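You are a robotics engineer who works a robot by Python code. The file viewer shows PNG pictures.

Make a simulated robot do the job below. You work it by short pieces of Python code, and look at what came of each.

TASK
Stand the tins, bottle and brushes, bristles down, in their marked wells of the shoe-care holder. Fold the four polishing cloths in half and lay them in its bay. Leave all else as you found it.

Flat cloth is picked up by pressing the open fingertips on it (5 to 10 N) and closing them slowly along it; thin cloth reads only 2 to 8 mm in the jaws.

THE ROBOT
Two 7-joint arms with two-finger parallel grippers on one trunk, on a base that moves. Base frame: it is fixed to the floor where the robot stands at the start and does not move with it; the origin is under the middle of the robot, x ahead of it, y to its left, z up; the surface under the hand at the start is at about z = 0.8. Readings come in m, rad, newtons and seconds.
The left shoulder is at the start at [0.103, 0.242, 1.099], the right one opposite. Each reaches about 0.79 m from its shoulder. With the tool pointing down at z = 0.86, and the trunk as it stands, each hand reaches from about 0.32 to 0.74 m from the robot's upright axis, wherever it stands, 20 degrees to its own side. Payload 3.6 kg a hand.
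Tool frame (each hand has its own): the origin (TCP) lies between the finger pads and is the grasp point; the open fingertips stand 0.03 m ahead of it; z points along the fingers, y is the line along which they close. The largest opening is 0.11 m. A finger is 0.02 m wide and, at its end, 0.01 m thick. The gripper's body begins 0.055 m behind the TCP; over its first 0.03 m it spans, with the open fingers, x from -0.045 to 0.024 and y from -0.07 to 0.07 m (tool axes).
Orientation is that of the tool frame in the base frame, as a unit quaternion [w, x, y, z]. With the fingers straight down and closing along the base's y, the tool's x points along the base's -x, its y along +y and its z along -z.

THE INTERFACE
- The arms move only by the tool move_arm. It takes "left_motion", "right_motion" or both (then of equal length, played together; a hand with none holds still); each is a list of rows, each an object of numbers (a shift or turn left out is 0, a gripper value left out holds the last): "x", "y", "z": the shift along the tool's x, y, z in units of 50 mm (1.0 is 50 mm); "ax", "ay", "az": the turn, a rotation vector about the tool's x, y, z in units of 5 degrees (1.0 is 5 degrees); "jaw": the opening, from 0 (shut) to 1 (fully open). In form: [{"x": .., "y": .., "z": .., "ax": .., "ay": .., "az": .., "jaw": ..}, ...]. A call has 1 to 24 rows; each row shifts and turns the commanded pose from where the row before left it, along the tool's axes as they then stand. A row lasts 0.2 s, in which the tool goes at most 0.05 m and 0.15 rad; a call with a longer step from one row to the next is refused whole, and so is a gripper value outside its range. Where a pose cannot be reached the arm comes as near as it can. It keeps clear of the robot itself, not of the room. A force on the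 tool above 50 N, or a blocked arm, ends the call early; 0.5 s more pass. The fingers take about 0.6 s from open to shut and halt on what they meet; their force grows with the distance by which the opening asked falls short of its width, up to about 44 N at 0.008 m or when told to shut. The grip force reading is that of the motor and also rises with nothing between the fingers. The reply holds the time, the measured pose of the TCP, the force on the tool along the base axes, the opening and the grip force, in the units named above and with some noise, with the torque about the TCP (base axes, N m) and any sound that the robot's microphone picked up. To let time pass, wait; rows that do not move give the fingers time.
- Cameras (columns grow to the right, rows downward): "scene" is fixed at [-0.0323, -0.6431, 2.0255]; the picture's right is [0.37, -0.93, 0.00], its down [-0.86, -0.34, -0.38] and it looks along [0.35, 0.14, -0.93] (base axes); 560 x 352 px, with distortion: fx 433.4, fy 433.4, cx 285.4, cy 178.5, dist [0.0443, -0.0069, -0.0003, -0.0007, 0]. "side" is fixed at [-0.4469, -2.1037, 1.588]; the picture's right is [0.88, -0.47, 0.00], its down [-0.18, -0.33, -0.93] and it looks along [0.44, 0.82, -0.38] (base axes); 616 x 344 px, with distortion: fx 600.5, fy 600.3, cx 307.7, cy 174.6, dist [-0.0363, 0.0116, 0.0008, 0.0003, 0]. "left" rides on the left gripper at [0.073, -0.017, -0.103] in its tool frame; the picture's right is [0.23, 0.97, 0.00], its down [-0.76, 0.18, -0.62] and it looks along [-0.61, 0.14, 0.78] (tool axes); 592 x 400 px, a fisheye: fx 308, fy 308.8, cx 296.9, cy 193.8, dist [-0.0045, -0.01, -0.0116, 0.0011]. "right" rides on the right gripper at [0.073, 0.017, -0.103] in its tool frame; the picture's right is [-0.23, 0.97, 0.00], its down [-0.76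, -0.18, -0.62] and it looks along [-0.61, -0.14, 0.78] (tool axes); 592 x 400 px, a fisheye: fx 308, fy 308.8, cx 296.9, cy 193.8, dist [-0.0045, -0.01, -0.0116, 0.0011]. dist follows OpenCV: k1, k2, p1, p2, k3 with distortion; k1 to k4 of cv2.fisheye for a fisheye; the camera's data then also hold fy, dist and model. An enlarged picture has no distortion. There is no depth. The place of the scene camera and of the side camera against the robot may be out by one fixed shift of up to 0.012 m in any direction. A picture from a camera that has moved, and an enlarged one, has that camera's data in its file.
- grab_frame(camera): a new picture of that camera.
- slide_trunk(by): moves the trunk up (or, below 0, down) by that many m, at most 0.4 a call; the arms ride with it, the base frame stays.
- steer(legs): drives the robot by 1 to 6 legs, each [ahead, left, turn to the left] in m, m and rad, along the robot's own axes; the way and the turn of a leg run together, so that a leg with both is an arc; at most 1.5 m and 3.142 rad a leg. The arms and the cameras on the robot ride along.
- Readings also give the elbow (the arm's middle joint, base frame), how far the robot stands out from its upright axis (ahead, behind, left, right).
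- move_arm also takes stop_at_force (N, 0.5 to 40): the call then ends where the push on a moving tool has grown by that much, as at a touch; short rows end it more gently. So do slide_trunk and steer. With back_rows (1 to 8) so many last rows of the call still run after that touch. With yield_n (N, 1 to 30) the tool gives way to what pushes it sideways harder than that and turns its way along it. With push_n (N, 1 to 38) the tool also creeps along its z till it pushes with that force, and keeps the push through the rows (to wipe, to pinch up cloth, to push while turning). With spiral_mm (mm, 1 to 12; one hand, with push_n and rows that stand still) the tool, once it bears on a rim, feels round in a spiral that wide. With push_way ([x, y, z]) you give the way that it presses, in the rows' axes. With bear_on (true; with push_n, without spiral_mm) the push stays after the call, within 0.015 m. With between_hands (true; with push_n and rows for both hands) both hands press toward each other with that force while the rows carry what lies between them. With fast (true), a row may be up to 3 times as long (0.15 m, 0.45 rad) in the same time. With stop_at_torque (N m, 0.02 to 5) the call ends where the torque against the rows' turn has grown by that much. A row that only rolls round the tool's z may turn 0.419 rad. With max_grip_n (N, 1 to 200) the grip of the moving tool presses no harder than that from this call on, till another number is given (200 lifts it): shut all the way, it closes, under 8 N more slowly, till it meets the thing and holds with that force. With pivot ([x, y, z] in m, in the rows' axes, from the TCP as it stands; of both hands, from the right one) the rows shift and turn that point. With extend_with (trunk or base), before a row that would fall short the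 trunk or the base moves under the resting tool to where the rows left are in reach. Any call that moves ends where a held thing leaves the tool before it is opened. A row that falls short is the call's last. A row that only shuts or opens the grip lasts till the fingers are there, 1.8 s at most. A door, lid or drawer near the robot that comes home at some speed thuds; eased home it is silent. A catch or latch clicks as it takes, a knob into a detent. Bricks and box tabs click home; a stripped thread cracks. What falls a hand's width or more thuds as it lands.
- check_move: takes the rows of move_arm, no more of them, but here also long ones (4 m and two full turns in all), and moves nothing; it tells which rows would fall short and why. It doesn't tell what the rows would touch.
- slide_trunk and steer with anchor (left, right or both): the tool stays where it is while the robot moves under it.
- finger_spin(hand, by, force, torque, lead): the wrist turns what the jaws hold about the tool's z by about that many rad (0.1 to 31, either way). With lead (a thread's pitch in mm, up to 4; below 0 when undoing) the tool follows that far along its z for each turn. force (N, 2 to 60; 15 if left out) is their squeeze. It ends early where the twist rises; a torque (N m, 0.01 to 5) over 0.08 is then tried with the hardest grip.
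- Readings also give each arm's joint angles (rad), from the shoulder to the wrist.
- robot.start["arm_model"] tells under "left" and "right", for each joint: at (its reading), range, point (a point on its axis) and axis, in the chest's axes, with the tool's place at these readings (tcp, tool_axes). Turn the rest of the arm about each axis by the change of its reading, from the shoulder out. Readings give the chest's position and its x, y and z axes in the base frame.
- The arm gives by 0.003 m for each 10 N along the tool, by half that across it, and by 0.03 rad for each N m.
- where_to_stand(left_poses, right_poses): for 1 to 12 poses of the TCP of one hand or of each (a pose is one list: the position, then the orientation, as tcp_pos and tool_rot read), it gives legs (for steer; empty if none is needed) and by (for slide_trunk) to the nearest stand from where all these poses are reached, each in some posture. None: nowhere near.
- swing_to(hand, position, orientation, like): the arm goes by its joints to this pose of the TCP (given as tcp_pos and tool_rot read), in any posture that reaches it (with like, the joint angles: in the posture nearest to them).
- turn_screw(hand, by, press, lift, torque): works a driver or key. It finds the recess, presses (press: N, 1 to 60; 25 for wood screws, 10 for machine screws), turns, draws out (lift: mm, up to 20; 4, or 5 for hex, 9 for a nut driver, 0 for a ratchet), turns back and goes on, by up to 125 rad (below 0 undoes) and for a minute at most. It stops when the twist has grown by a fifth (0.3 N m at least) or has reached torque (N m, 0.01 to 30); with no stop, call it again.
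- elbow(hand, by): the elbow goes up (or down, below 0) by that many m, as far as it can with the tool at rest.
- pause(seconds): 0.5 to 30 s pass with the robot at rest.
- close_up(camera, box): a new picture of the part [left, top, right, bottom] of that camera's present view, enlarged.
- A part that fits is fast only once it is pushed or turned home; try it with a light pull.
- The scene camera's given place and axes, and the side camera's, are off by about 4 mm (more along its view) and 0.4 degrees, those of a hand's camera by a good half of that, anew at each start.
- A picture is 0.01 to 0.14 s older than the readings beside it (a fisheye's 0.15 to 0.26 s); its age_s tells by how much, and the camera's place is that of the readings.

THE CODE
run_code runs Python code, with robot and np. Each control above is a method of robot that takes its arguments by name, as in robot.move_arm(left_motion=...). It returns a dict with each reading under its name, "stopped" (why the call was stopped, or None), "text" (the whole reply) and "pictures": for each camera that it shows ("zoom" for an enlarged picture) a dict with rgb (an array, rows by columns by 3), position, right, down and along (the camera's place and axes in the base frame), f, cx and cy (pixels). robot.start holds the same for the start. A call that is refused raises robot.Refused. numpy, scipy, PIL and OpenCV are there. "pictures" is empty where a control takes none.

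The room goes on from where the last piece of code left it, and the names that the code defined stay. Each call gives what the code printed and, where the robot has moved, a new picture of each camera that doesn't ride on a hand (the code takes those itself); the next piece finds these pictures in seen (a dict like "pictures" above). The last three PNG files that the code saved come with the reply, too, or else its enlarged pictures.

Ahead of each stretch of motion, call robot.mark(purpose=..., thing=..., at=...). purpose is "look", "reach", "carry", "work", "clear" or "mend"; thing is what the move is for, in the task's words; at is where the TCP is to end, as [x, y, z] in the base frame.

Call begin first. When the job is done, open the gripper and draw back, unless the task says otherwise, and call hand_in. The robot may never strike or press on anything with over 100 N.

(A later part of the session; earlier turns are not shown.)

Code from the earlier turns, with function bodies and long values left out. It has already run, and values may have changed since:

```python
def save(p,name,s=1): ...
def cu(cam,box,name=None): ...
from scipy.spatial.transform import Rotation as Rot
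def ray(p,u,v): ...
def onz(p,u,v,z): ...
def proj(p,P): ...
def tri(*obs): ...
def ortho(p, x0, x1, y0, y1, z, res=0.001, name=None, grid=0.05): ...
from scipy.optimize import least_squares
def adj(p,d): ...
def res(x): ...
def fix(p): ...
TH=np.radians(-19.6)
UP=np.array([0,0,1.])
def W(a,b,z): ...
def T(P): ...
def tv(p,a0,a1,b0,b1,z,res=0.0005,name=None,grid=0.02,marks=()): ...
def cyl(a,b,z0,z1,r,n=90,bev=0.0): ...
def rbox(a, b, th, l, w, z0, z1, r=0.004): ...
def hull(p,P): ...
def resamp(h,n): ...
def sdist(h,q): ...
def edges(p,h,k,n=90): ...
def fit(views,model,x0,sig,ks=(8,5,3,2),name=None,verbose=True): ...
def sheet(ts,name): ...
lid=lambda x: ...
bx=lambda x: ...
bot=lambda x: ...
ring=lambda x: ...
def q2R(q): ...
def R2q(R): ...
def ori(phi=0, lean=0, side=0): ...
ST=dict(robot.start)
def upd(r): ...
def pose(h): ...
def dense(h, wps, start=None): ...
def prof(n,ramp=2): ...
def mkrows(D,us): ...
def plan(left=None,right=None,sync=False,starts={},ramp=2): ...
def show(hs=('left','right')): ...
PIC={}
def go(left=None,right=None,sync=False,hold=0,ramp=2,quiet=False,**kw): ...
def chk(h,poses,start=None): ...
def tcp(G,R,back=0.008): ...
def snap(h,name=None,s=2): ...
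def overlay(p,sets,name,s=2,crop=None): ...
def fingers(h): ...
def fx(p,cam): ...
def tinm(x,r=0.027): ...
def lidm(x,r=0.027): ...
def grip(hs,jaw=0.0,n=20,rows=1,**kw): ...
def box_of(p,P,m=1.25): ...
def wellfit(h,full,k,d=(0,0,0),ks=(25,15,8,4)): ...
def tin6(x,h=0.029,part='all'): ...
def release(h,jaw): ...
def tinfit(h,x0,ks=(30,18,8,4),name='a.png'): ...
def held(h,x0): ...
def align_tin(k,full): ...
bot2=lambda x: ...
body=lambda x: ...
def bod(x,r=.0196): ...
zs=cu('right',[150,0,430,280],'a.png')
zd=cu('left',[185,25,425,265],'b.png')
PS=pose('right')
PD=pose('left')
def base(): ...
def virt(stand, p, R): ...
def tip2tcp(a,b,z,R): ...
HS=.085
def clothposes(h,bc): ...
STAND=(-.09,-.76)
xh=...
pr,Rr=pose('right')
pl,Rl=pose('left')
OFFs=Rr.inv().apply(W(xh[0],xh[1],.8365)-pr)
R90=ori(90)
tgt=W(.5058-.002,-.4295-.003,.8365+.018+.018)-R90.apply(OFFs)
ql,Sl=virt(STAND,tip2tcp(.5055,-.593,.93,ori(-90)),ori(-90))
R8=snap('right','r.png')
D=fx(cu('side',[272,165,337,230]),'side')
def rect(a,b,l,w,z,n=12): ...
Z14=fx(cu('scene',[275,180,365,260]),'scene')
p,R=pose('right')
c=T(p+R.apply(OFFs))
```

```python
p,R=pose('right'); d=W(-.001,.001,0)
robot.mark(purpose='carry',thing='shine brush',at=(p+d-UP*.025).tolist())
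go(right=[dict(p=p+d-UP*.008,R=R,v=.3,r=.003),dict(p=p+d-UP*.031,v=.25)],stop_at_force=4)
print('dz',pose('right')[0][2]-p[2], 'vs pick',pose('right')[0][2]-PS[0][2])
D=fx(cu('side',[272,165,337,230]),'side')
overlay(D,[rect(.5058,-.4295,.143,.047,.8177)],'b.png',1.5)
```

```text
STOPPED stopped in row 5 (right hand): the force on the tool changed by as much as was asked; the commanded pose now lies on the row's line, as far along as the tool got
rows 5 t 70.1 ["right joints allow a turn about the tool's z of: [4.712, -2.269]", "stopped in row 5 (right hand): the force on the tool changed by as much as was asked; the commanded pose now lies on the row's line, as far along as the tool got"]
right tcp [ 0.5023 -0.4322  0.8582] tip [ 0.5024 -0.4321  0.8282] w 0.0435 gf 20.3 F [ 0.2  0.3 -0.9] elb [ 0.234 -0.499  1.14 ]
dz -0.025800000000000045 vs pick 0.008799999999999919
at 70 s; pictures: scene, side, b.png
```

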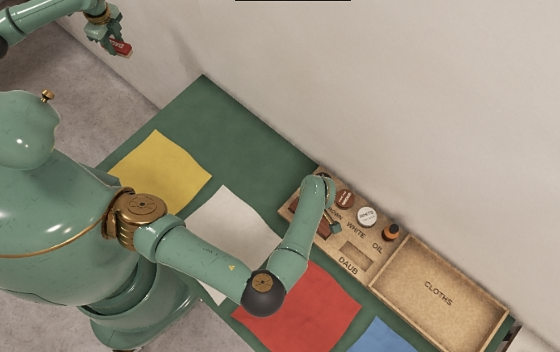

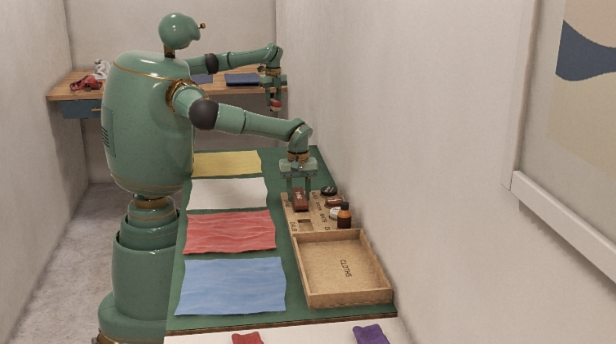

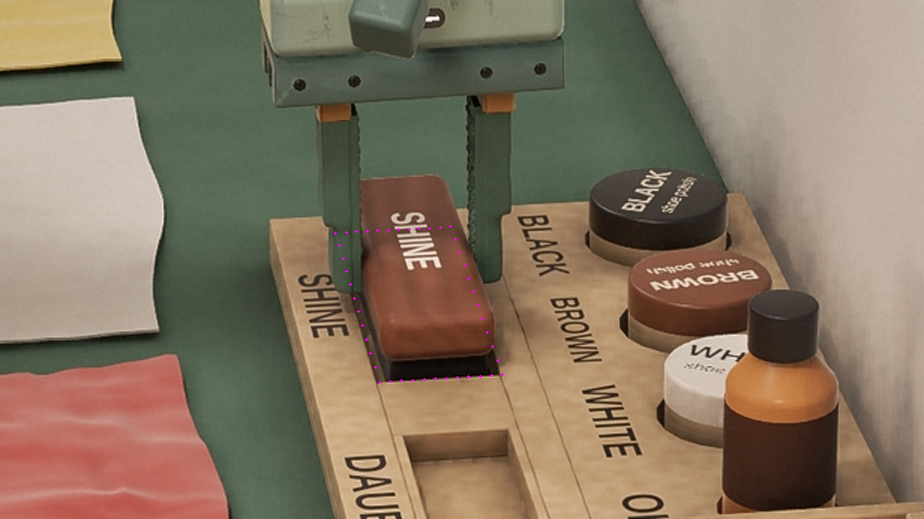

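```python
p,R=pose('right')
qr,Sr=virt(STAND,tip2tcp(.287,-.945,.90,ori(90)),ori(90)); print(T(qr))
robot.mark(purpose='clear',thing='shine brush',at=qr.tolist())
release('right',0.58)
go(right=[dict(p=p+UP*.075,R=R,v=.7,r=.035),dict(p=qr,R=Sr,jaw=.5)])
def sc(): return fx(robot.grab_frame(camera='scene')['pictures']['scene'],'scene')
def sd(): return fx(robot.grab_frame(camera='side')['pictures']['side'],'side')
Dc=fx(cu('side',[165,200,305,325]),'side')
tv(Dc,0.12,0.46,-1.03,-0.40,0.802,0.0006,'t1.png',grid=0.02)
Zc=fx(cu('scene',[195,180,410,352]),'scene')
tv(Zc,0.12,0.66,-0.9,-0.2,0.802,0.0006,'t2.png',grid=0.02);
```

```text
[ 0.4171 -0.0496  0.93  ]
rows 12 t 73.5 ["right joints allow a turn about the tool's z of: [2.967, -4.189]"]
right tcp [ 0.4172 -0.0495  0.9313] tip [ 0.4171 -0.0495  0.9013] w 0.0544 gf 0.3 F [-0.3 -0.1  0.1] elb [ 0.456 -0.327  1.046]
at 73 s; pictures: scene, side, t1.png, t2.png
```

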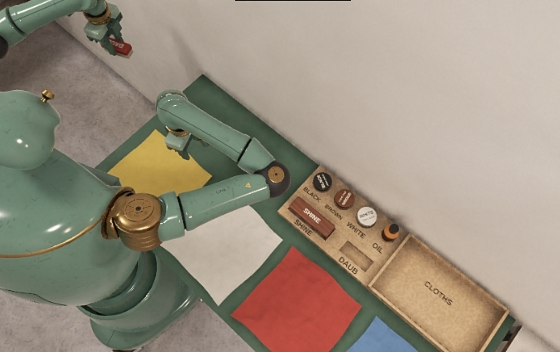

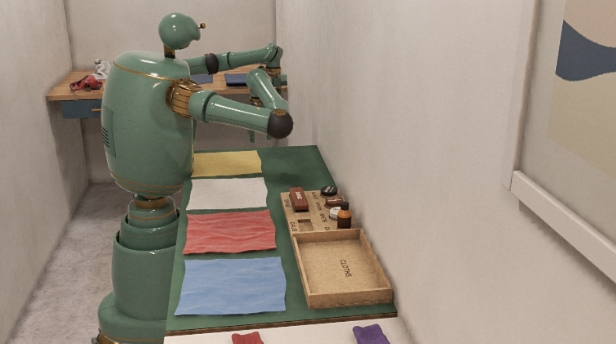

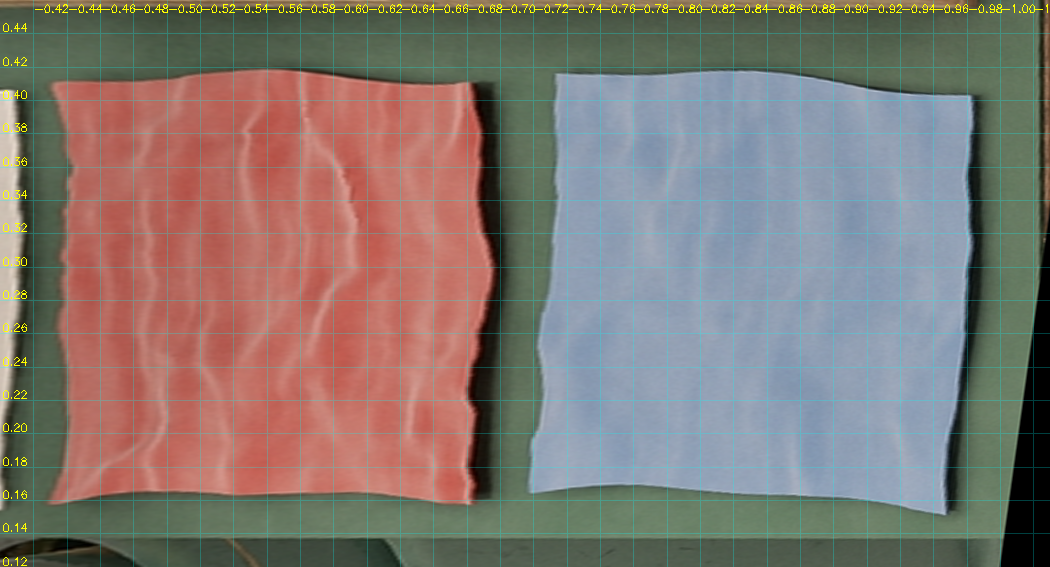

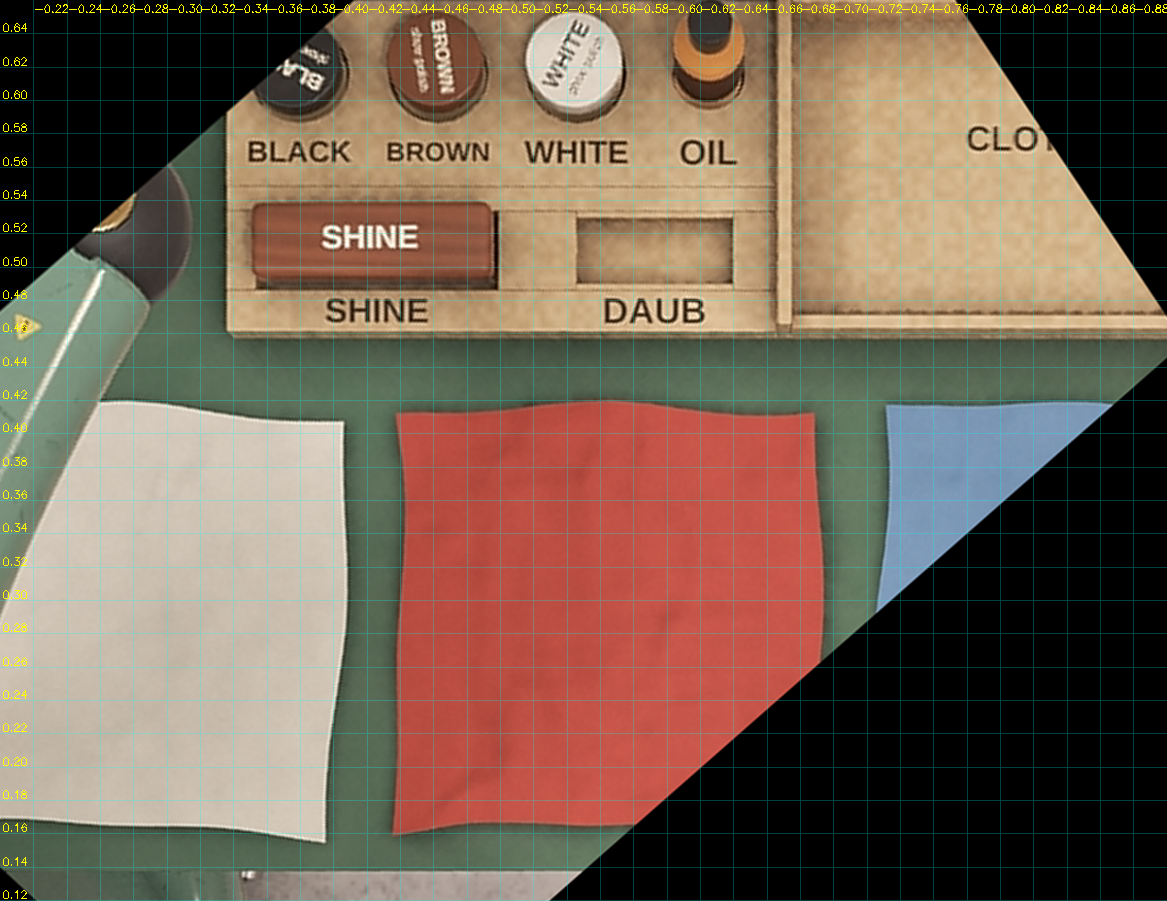

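```python
def leg(cur,a,b,hd):
    d=W(a,b,0)[:2]-cur[:2]; c,s=np.cos(cur[2]),np.sin(cur[2]); d=np.array([c*d[0]+s*d[1],-s*d[0]+c*d[1]]); th=hd-cur[2]
    if abs(th)>1e-4:
        V=np.array([[np.sin(th)/th,-(1-np.cos(th))/th],[(1-np.cos(th))/th,np.sin(th)/th]]); d=np.linalg.solve(V,d)
    return [float(d[0]),float(d[1]),float(th)],np.r_[W(a,b,0)[:2],hd]
def drive(*stands,**kw):
    cur=base(); legs=[]
    for a,b in stands:
        l,cur=leg(cur,a,b,TH); legs.append(l)
    r=upd(robot.steer(legs=legs,**kw)); PIC.update(r['pictures']); x,y,h=base()
    print('legs',np.round(legs,3).tolist(),'t',r['time_s'],r['stopped'],'now',T([x,y,0])[:2],np.degrees(h-TH)); show(); return r
robot.mark(purpose='carry',thing='daub brush',at=tip2tcp(.5055,-.593,.93,ori(-90)).tolist())
r=drive((-.08,-.28),STAND)
print(r['text'])
```

```text
legs [[-0.127, -0.262, -0.342], [-0.01, -0.48, 0.0]] t 78.6 None now [-0.0917 -0.7603] -0.39622705006572717
left tcp [ 0.5038 -0.597   0.9594] tip [ 0.5039 -0.5971  0.9294] w 0.035 gf 21.1 F [ 0.2  0.2 -0.5] elb [ 0.301 -0.398  1.089]
right tcp [ 0.2844 -0.9477  0.9311] tip [ 0.2844 -0.9477  0.9011] w 0.0544 gf 0.0 F [-0.   0.3  0. ] elb [ 0.226 -1.222  1.046]
time_s: 78.6
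left_tcp_pos: [0.2744, -0.7314, 0.9594]
left_tool_rot: [0.001, 0.82, 0.573, -0.001]
left_force: [0.3, 0.1, -0.5]
left_moment: [-0.01, 0.04, -0.01]
left_grip_width: 0.035
left_finger_force: 21.1
left_joint angles: [1.737, 0.49, -1.299, 1.384, 2.274, -2.248, 0.108]
left_elbow: [0.15, -0.476, 1.0892]
right_tcp_pos: [-0.05, -0.9882, 0.9311]
right_tool_rot: [0.001, -0.573, 0.82, 0.0]
right_force: [0.1, 0.3, 0.0]
right_moment: [-0.04, 0.02, 0.01]
right_grip_width: 0.0544
right_finger_force: 0.0
right_joint angles: [1.506, 0.86, -1.161, 2.375, 2.419, -2.32, 0.761]
right_elbow: [-0.1971, -1.2269, 1.0461]
trunk travel left (down, up): [-0.218, 0.545]
robot x, y, heading: [-0.3414, -0.6855, -0.349]
stands out: [0.65, 0.3, 0.44, 0.53]
chest position: [-0.262, -0.7132, 1.1048]
chest axes: [[0.9147, -0.3314, -0.2312], [0.3405, 0.9402, -0.0005], [0.2176, -0.0783, 0.9729]]
at 79 s; pictures: scene, side
```

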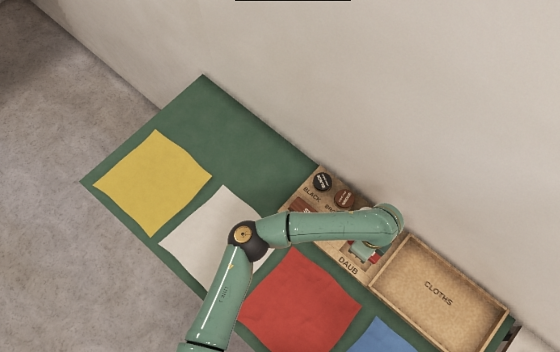

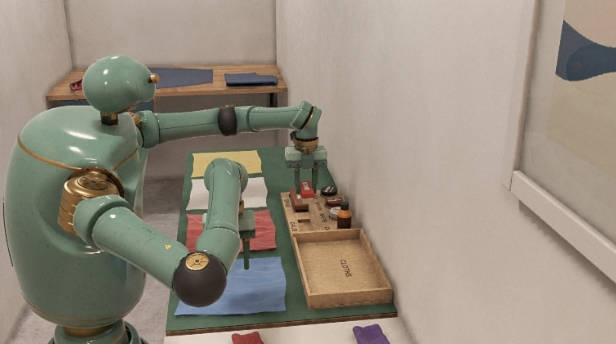

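```python
p,R=pose('left'); OFFd=PD[1].inv().apply(W(.556,.130,.8355)-PD[0]); OFFd[1]=0; c=T(p+R.apply(OFFd)); print(OFFd,c)
D=fx(cu('side',[270,165,345,235]),'side'); Z14=fx(cu('scene',[325,210,405,290]),'scene')
dm=lambda x:rbox(x[0],x[1],x[2],.0875,.0355,x[3]-.017,x[3],.005)
xx,t=fit([D,Z14],dm,[c[0],c[1],np.pi/2,c[2]],[.003,.003,.02,.002],ks=(12,8,4,2),name='a.png')
overlay(D,[rect(.5055,-.5933,.0925,.039,.8177),dm([c[0],c[1],np.pi/2,c[2]])[::4],fingers('left'),fingers('right')],'b.png',2)
L8=snap('left'); overlay(L8,[rect(.5055,-.5933,.0925,.039,.8177),cyl(.6105,-.5472,.837,.837,.027,30),rect(.555,-.822,.3127,.196,.8368,30)],'l.png',2)
```

```text
[0.0014 0.     0.0142] [ 0.5039 -0.5956  0.9452]
[ 0.5054 -0.6     1.5647  0.9396] med 0.53 n 125
at 79 s; pictures: a.png, b.png, l.png
```

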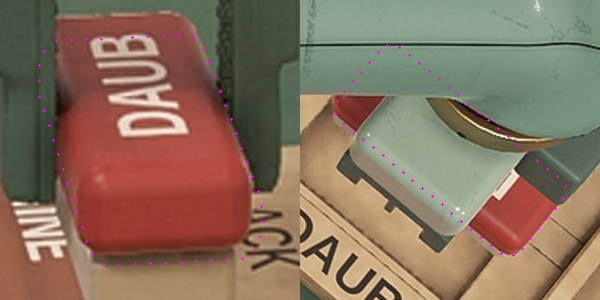

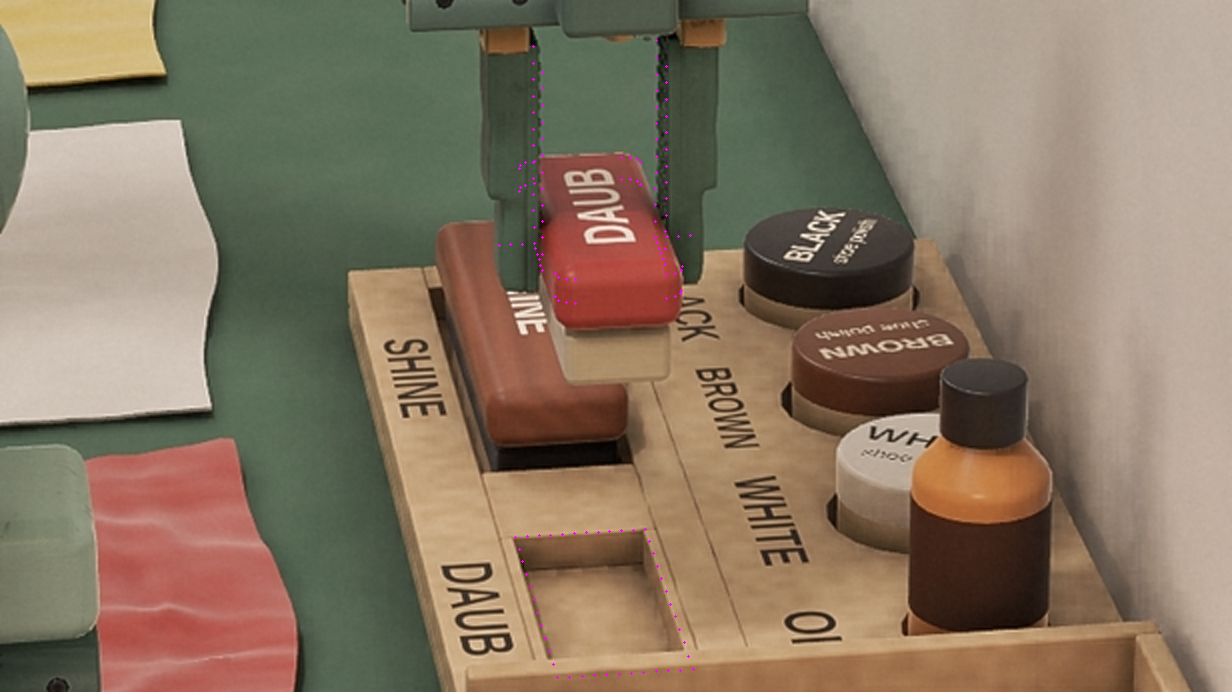

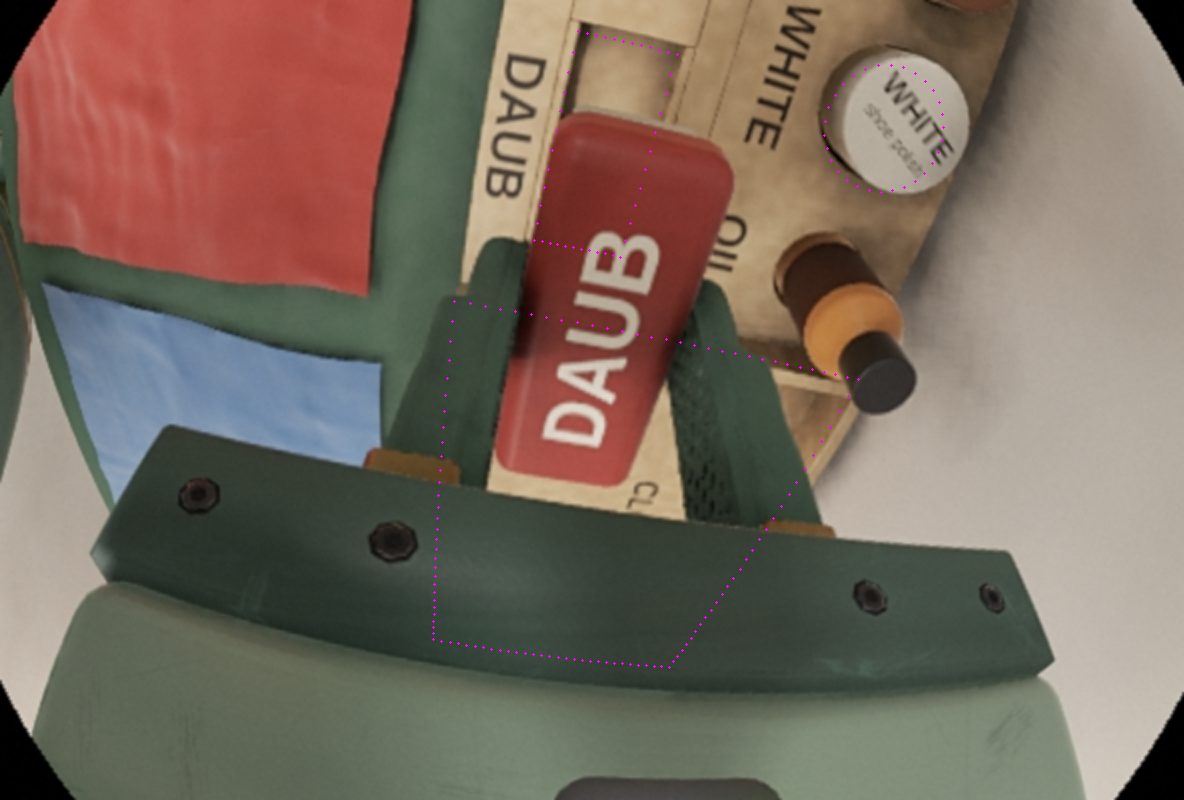

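```python
zd2=cu('left',[185,25,425,265])
save(np.hstack([zd['rgb'],zd2['rgb']]),'a.png')
overlay(Z14,[rect(.5055,-.5933,.0925,.039,.8177),dm([c[0],c[1],np.pi/2,c[2]])[::2]],'b.png',2)
print([T(onz(Z14,u,v,c[2]-.003)) for u,v in()])
```

```text
[]
at 79 s; pictures: a.png, b.png
```

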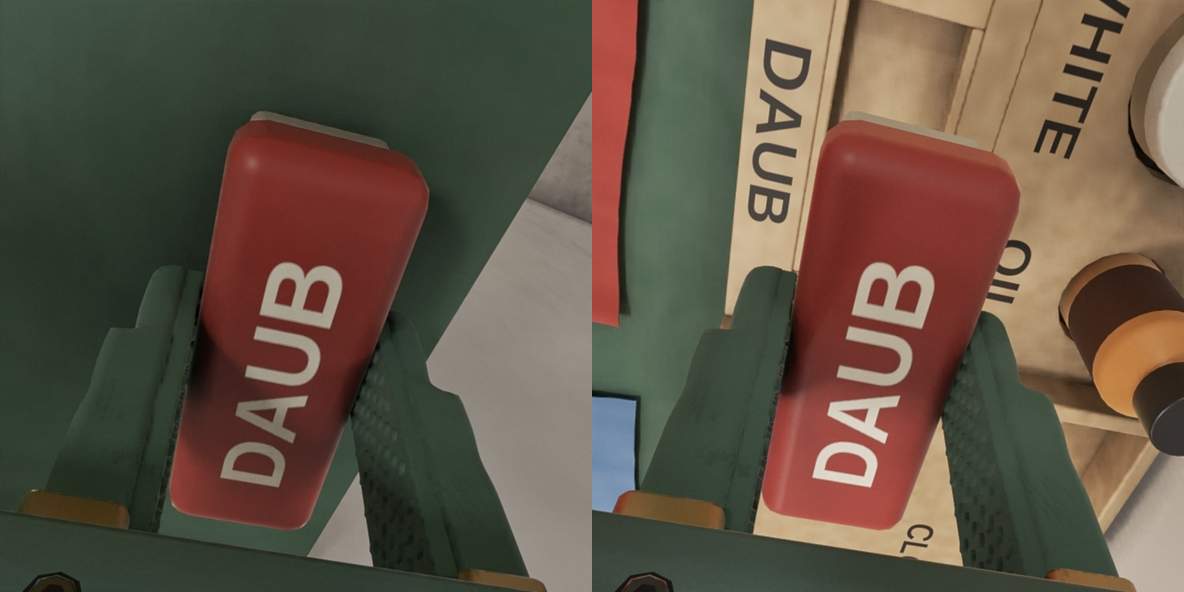

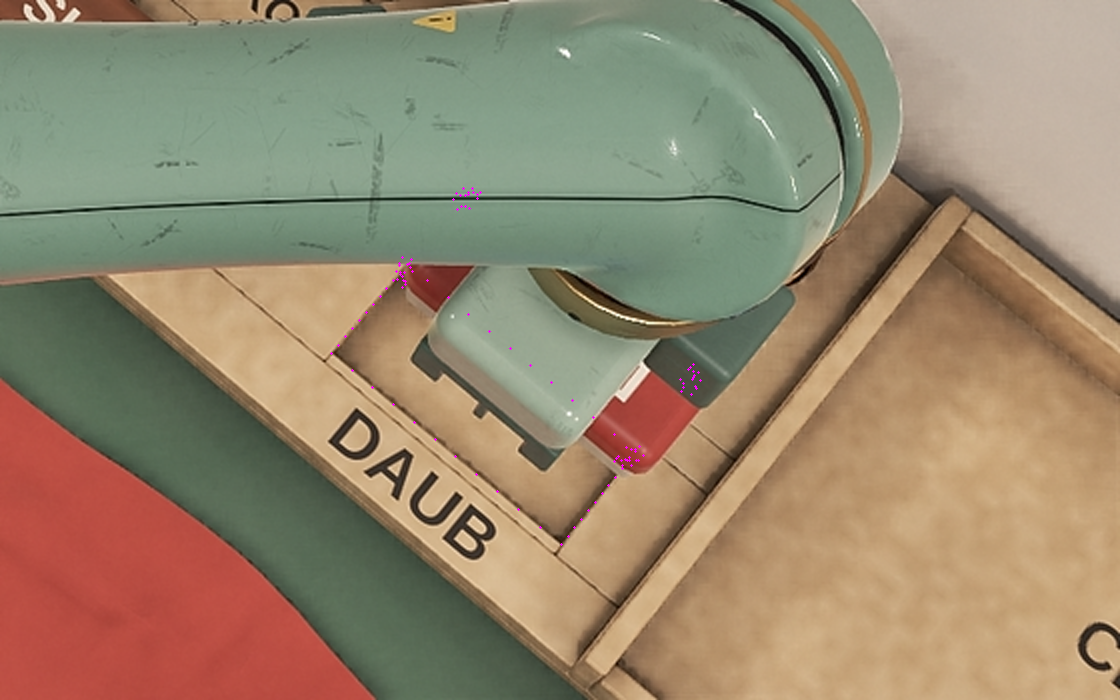

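```python
p,R=pose('left'); Rm90=ori(-90)
q=p+W(.0005,.0045,0); q[2]=PD[0][2]+.018+.016
robot.mark(purpose='carry',thing='daub brush',at=(q-UP*.027).tolist())
go(left=[dict(p=q,R=Rm90,v=.6)])
p,R=pose('left'); c=T(p+R.apply(OFFd)); print(c)
D=fx(cu('side',[275,180,335,235]),'side'); Z14=fx(cu('scene',[325,215,400,290]),'scene')
overlay(D,[rect(.5055,-.5933,.0925,.039,.8177),rect(c[0],c[1],.082,.030,c[2]-.0355)],'a.png',2)
overlay(Z14,[rect(.5055,-.5933,.0925,.039,.8177),rect(c[0],c[1],.082,.030,c[2]-.0355),dm([c[0],c[1],np.pi/2,c[2]])[::3]],'b.png',2)
zd2=cu('left',[185,0,425,240],'c.png')
```

```text
rows 5 t 80.1 ["left joints allow a turn about the tool's z of: [3.316, -3.491]"]
left tcp [ 0.504  -0.5924  0.884 ] tip [ 0.5042 -0.5924  0.854 ] w 0.035 gf 21.4 F [-0.1 -0.  -0.3] elb [ 0.295 -0.395  1.041]
[ 0.5041 -0.5911  0.8698]
at 80 s; pictures: scene, side, a.png, b.png, c.png
```

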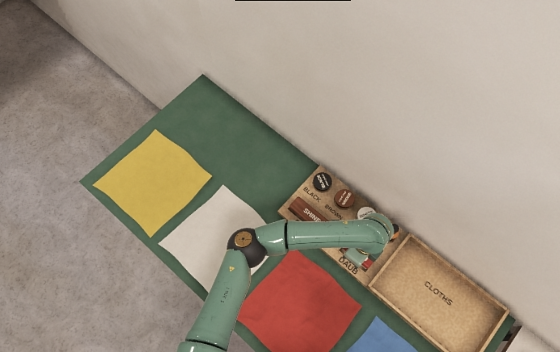

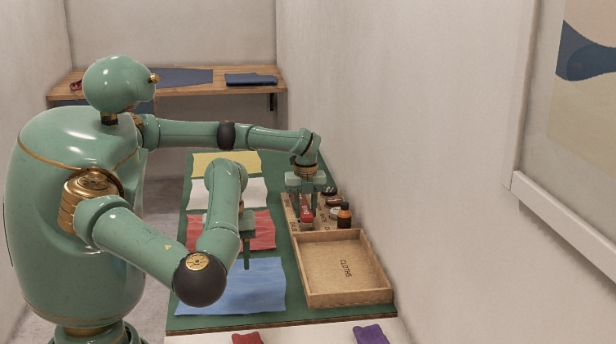

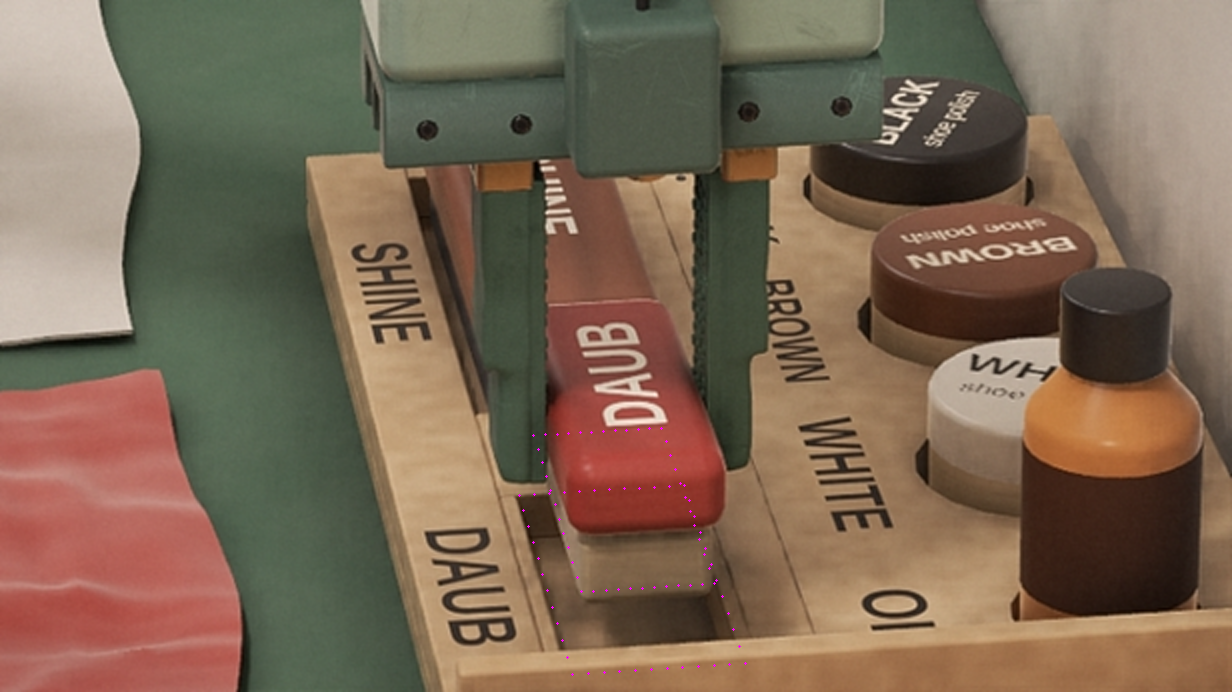

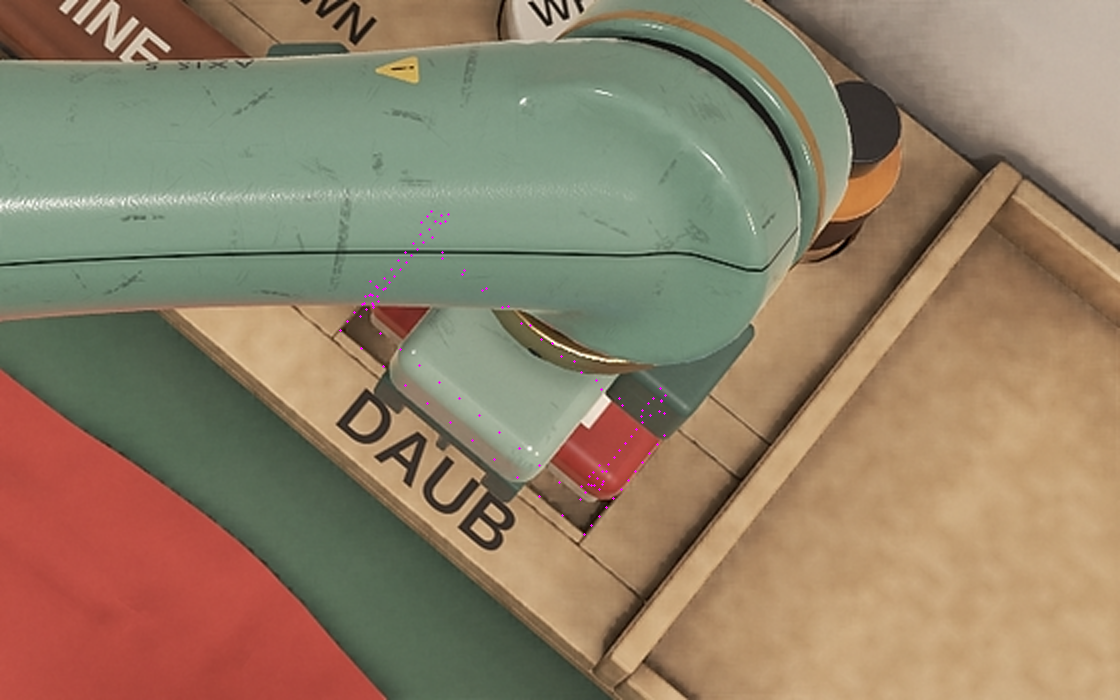

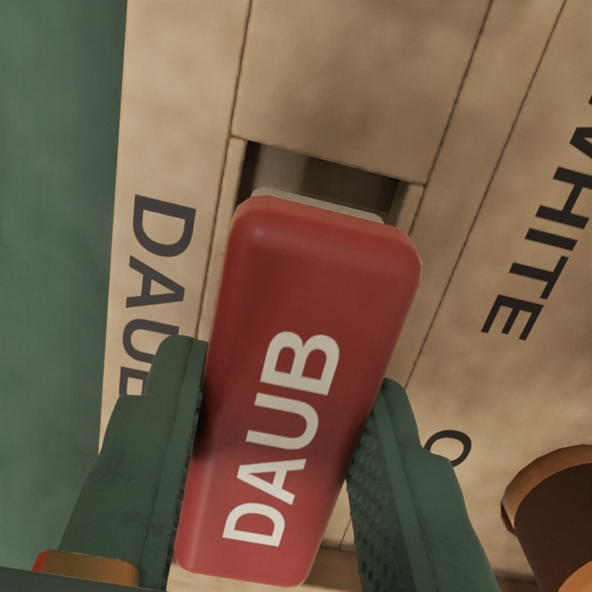

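```python
p,R=pose('left'); d=W(.0013,.0013,0)
robot.mark(purpose='carry',thing='daub brush',at=(p+d-UP*.026).tolist())
go(left=[dict(p=p+d-UP*.008,R=R,v=.3,r=.003),dict(p=p+d-UP*.033,v=.25)],stop_at_force=4)
print('dz',pose('left')[0][2]-p[2], 'vs pick',pose('left')[0][2]-PD[0][2])
D=fx(cu('side',[275,180,335,235],'a.png'),'side')
zd2=cu('left',[185,0,425,240],'c.png')
Zy=fx(cu('scene',[75,115,295,315]),'scene')
tv(Zy,0.12,0.46,-0.46,0.2,0.802,0.0006,'t2.png',grid=0.02);
```

```text
STOPPED stopped in row 5 (left hand): the force on the tool changed by as much as was asked; the commanded pose now lies on the row's line, as far along as the tool got
rows 5 t 82.0 ["left joints allow a turn about the tool's z of: [3.142, -3.491]", "stopped in row 5 (left hand): the force on the tool changed by as much as was asked; the commanded pose now lies on the row's line, as far along as the tool got"]
left tcp [ 0.5054 -0.5912  0.8575] tip [ 0.5054 -0.5912  0.8275] w 0.035 gf 21.4 F [-0.5 -0.1 -0.2] elb [ 0.291 -0.397  1.026]
dz -0.026499999999999968 vs pick 0.007800000000000029
at 82 s; pictures: scene, side, a.png, c.png, t2.png
```

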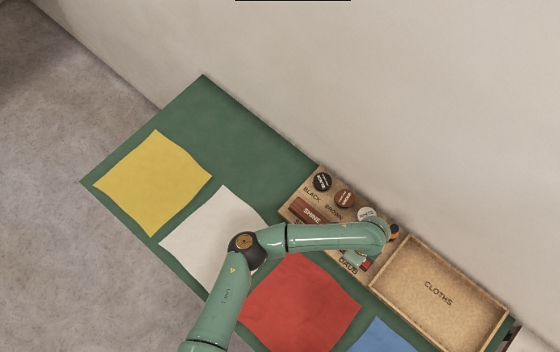

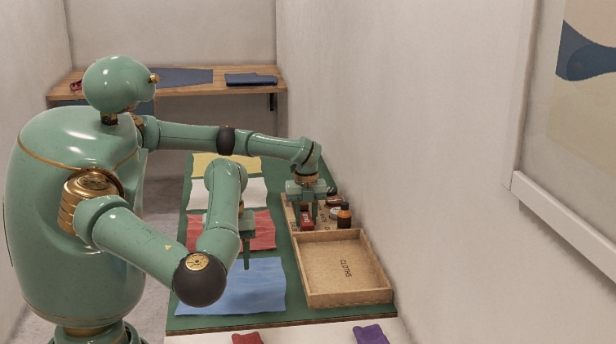

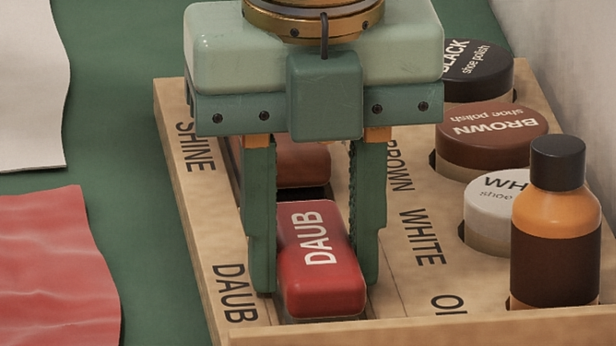

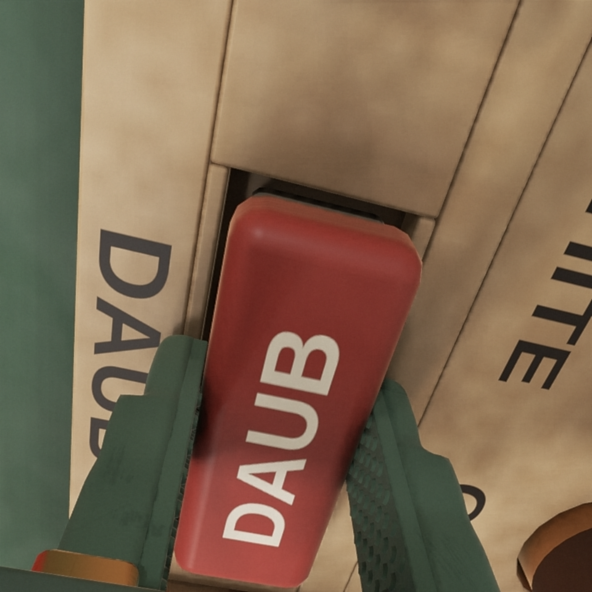

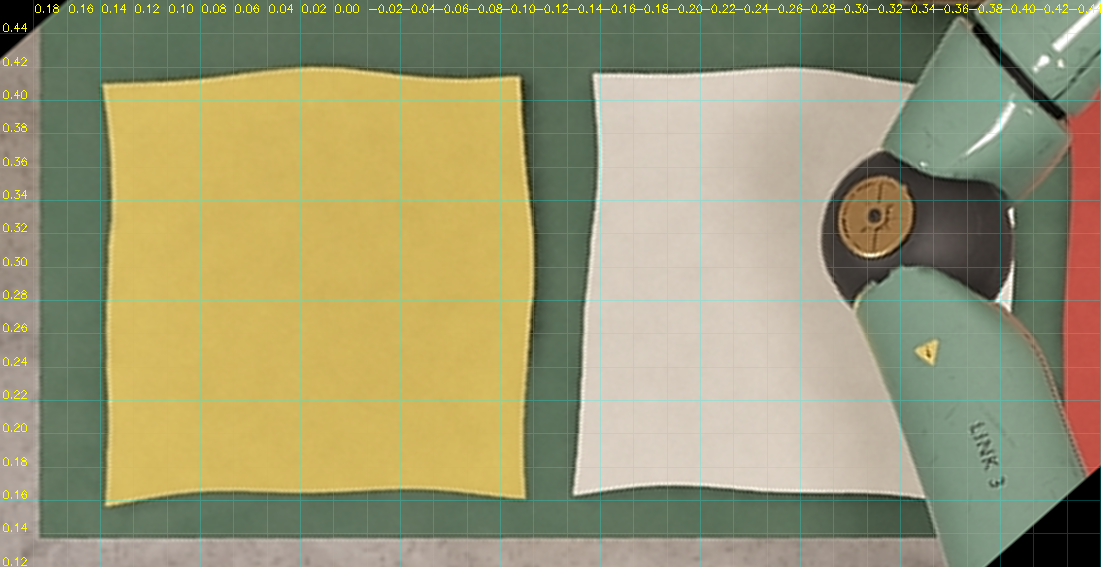

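```python
CL={'blue':(.286,-.852,-3.3),'red':(.2875,-.564,0.),'white':(.2875,-.277,-2.5),'yellow':(.2875,.011,.7)}
SG={'left':1,'right':-1}
def cgrasp(name,h,z,da=0):
    a,b,yaw=CL[name]; y=np.radians(yaw); s=SG[h]; R=ori(-90*s+yaw)
    return tip2tcp(a-s*HS*np.sin(y)+da,b+s*HS*np.cos(y),z,R),R
p,R=pose('left')
robot.mark(purpose='clear',thing='daub brush',at=(p+UP*.06).tolist())
release('left',0.5)
ql,Sl=cgrasp('blue','left',.815); qr,Sr=cgrasp('blue','right',.815)
robot.mark(purpose='reach',thing='blue cloth',at=(ql-UP*.013).tolist())
go(left=[dict(p=p+W(-.005,0,.07),R=R,v=.7,r=.035),dict(p=ql+W(.03,.02,.07),R=Sl,jaw=.48),dict(p=ql,v=.7)],
   right=[dict(p=qr+UP*.04,R=Sr,jaw=.48),dict(p=qr,v=.7)])
L9=snap('left');R9=snap('right')
save(np.vstack([L9['rgb'],R9['rgb']]),'l.png',1.5)
D=fx(cu('side',[165,225,305,325]),'side')
overlay(D,[fingers('left'),fingers('right')],'a.png',2)
```

```text
rows 11 t 85.2 ["left joints allow a turn about the tool's z of: [4.189, -2.443]", "right joints allow a turn about the tool's z of: [2.443, -4.014]"]
left tcp [ 0.2909 -0.7666  0.8453] tip [ 0.2909 -0.7667  0.8153] w 0.052 gf 0.2 F [-0.3 -0.   0. ] elb [ 0.316 -0.478  1.031]
right tcp [ 0.2813 -0.9364  0.8448] tip [ 0.2812 -0.9364  0.8148] w 0.0544 gf 0.1 F [ 0.2 -0.2  0. ] elb [ 0.209 -1.211  0.979]
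at 85 s; pictures: scene, side, l.png, a.png
```

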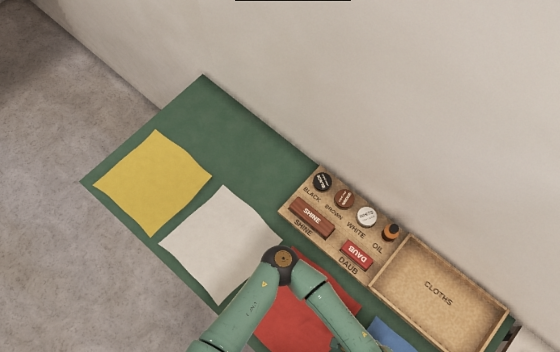

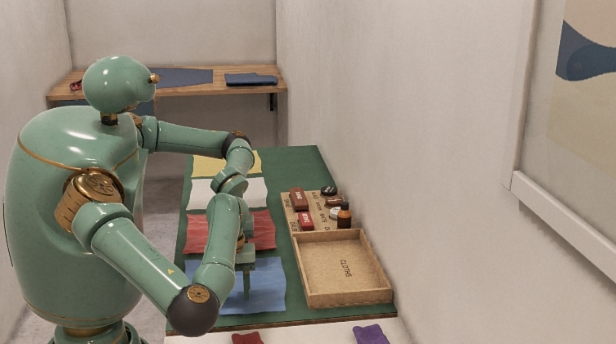

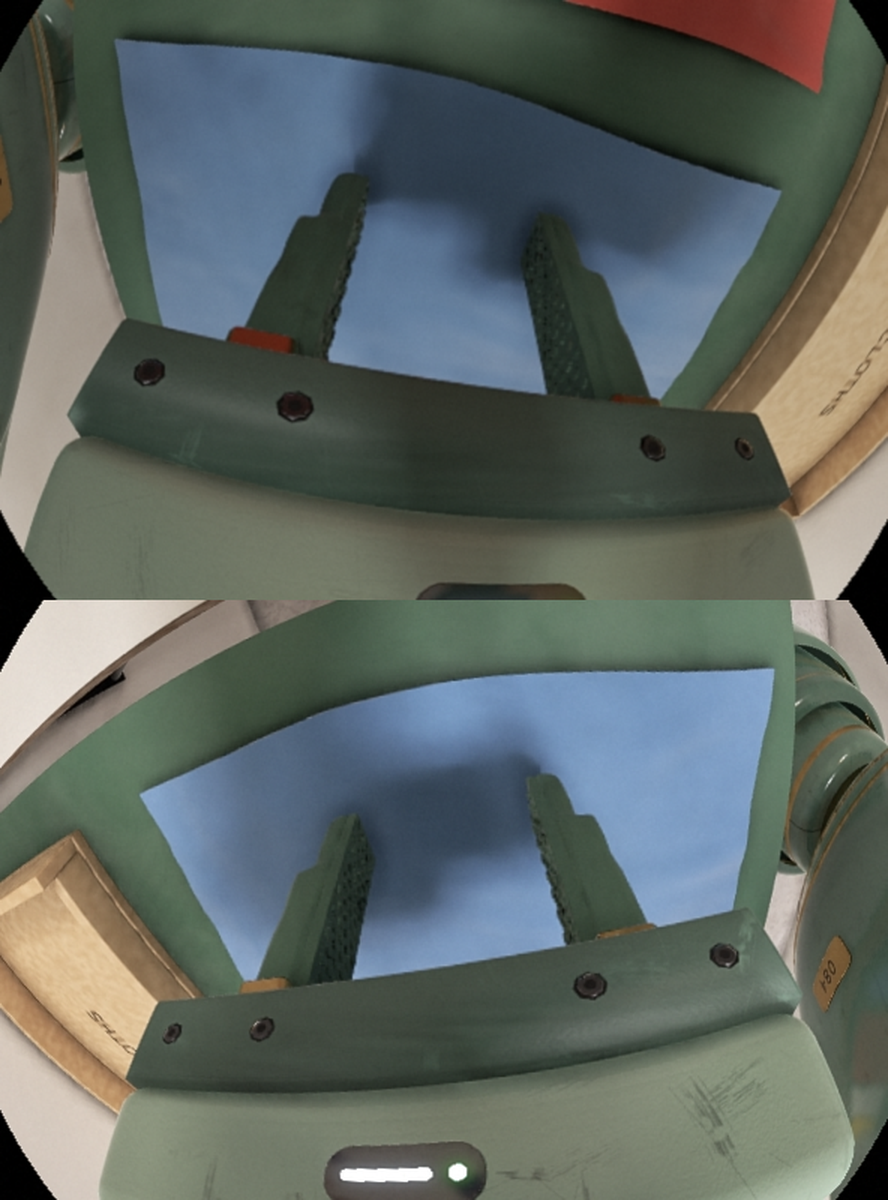

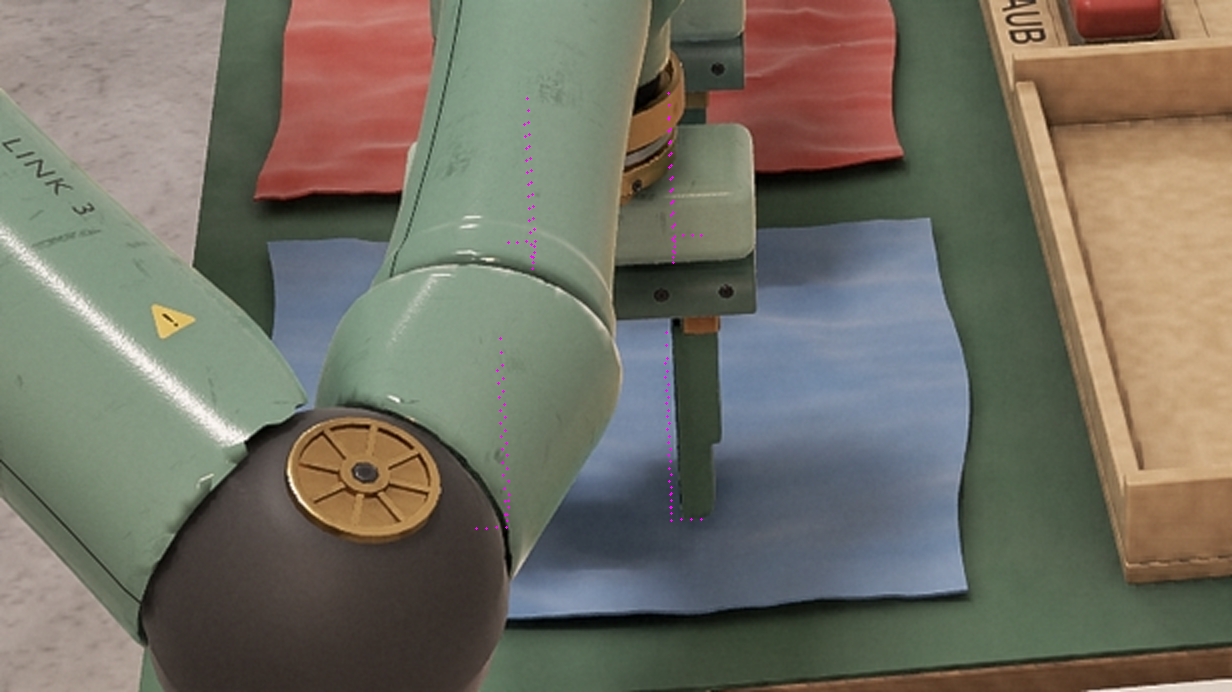

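```python
# camera models in tool frame
def to_tool(p,P):
    q=dict(p); pp,R=P; q['position']=R.inv().apply(np.array(p['position'])-pp)
    for k in('right','down','along'): q[k]=R.inv().apply(np.array(p[k]))
    return q
Rtc=to_tool(R9,pose('right')); Ltc=to_tool(L9,pose('left'))
def onx(p,u,v,x): o,d=ray(p,u,v); return o+d*(x-o[0])/d[0]
scr=[onx(Rtc,u/2,v/2,.024) for u,v in((229,577),(349,571),(787,514),(965,473))]; print(np.array(scr))
obs=[(s*[1,-1,1],(u/2,v/2)) for s,(u,v) in zip(scr,((991,598),(869,596),(392,541),(198,496)))]
for w,pp in((.1102,((368,213),(826,311),(796,370))),(.0609,((472,231),(735,288),(711,350))),(.052,((370*4/3,175*4/3),(540*4/3,213*4/3),(522*4/3,261*4/3)))):
    for P,(u,v) in zip(([.01,-w/2,.027],[.01,w/2,.027],[-.01,w/2,.027]),pp): obs.append((np.array(P),(u/2,v/2)))
def r_(d): 
    q=adj(Ltc,d[:6]); return np.r_[np.concatenate([proj(q,P)[0]-np.array(uv)+.25 for P,uv in obs])/1.0,d[:3]/.004,d[3:6]/.006]
s=least_squares(r_,np.zeros(6)); DL=s.x; print(DL,np.abs(s.fun).round(1))
def hfix(p,h):
    if h=='right': return p
    R=pose('left')[1]; return adj(p,np.r_[R.apply(DL[:3]),R.apply(DL[3:])])
for h,p,cs in(('left',L9,((115,39),(782,190))),('right',R9,((141,194),(774,68)))):
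    c=np.array([T(onz(hfix(p,h),u/1.5,v/1.5,.802)) for u,v in cs]); print(h,c,np.linalg.norm(c[0]-c[1]),'mid',c.mean(0),'tcp',T(pose(h)[0]))
    pp,R=pose(h); print('   mid in tool',R.inv().apply(W(*c.mean(0))-pp))
```

```text
[[ 0.024  -0.0442 -0.0653]
 [ 0.024  -0.024  -0.0653]
 [ 0.024   0.0251 -0.0653]
 [ 0.024   0.0452 -0.0651]]
[-0.004   0.0008  0.0068  0.0004 -0.0066  0.0033] [0.4 0.1 0.4 0.4 0.2 0.4 0.2 0.6 1.2 0.6 0.  1.3 0.7 0.5 1.8 0.1 0.3 1.3 1.3 1.4 0.9 0.7 1.  1.4 2.1 0.7 1.  0.2 1.7 0.1 1.1 0.5]
left [[ 0.1653 -0.7165  0.802 ]
 [ 0.4217 -0.7331  0.802 ]] 0.2569386961652046 mid [ 0.2935 -0.7248  0.802 ] tcp [ 0.2909 -0.7666  0.8453]
   mid in tool [0.042  0.0001 0.0432]
right [[ 0.3973 -0.9803  0.802 ]
 [ 0.1482 -0.9632  0.802 ]] 0.24974655334776527 mid [ 0.2727 -0.9718  0.802 ] tcp [ 0.2813 -0.9364  0.8448]
   mid in tool [0.0357 0.0064 0.0429]
at 85 s; pictures: none, as the robot has not moved
```

```python
pl,Rl=pose('left'); pr,Rr=pose('right')
robot.mark(purpose='reach',thing='blue cloth',at=(pl-UP*.013).tolist())
go(left=[dict(p=pl-UP*.010,R=Sl,v=.3)],right=[dict(p=pr+W(-.005,0,-.009),R=Sr,v=.3)])
robot.mark(purpose='work',thing='blue cloth',at=(pl-UP*.014).tolist())
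r=upd(robot.move_arm(left_motion=[{}]*3,right_motion=[{}]*3,push_n=7,max_grip_n=200))
print(r['text'])
```

```text
rows 2 t 86.2 ["left joints allow a turn about the tool's z of: [4.189, -2.443]", "right joints allow a turn about the tool's z of: [2.443, -4.014]"]
left tcp [ 0.2908 -0.7666  0.8362] tip [ 0.2907 -0.7667  0.8062] w 0.052 gf 0.1 F [-0.4  0.2  0. ] elb [ 0.312 -0.477  1.02 ]
right tcp [ 0.2761 -0.937   0.8362] tip [ 0.2762 -0.9369  0.8062] w 0.0544 gf 0.0 F [ 0.1  0.  -0.1] elb [ 0.202 -1.212  0.972]
time_s: 87.2
left_tcp_pos: [0.0168, -0.8197, 0.8351]
left_tool_rot: [0.003, 0.834, 0.552, 0.0]
left_force: [-0.5, -0.6, 6.2]
left_mean force: [-0.25, 0.08, 5.53]
left_moment: [-0.06, -0.18, -0.02]
left_grip_width: 0.052
left_finger_force: 0.1
left_joint angles: [1.539, 0.232, -1.571, 1.977, 1.953, -1.974, 0.764]
left_elbow: [0.1339, -0.554, 1.02]
right_tcp_pos: [-0.0541, -0.9752, 0.8294]
right_tool_rot: [0.002, -0.551, 0.835, -0.001]
right_force: [0.2, 0.2, 0.4]
right_mean force: [0.22, 0.01, -0.12]
right_moment: [0.01, 0.04, 0.02]
right_grip_width: 0.0544
right_finger_force: 0.2
right_joint angles: [1.145, 0.815, -1.175, 2.353, 1.981, -2.244, 0.695]
right_elbow: [-0.2179, -1.209, 0.9672]
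left joints allow a turn about the tool's z of: [4.189, -2.443]
right joints allow a turn about the tool's z of: [2.443, -4.014]
trunk travel left (down, up): [-0.218, 0.545]
robot x, y, heading: [-0.3415, -0.6856, -0.349]
stands out: [0.47, 0.3, 0.34, 0.52]
chest position: [-0.2629, -0.7134, 1.1053]
chest axes: [[0.9149, -0.3315, -0.2304], [0.3407, 0.9402, 0.0002], [0.2165, -0.0786, 0.9731]]
at 87 s; pictures: scene, side
```

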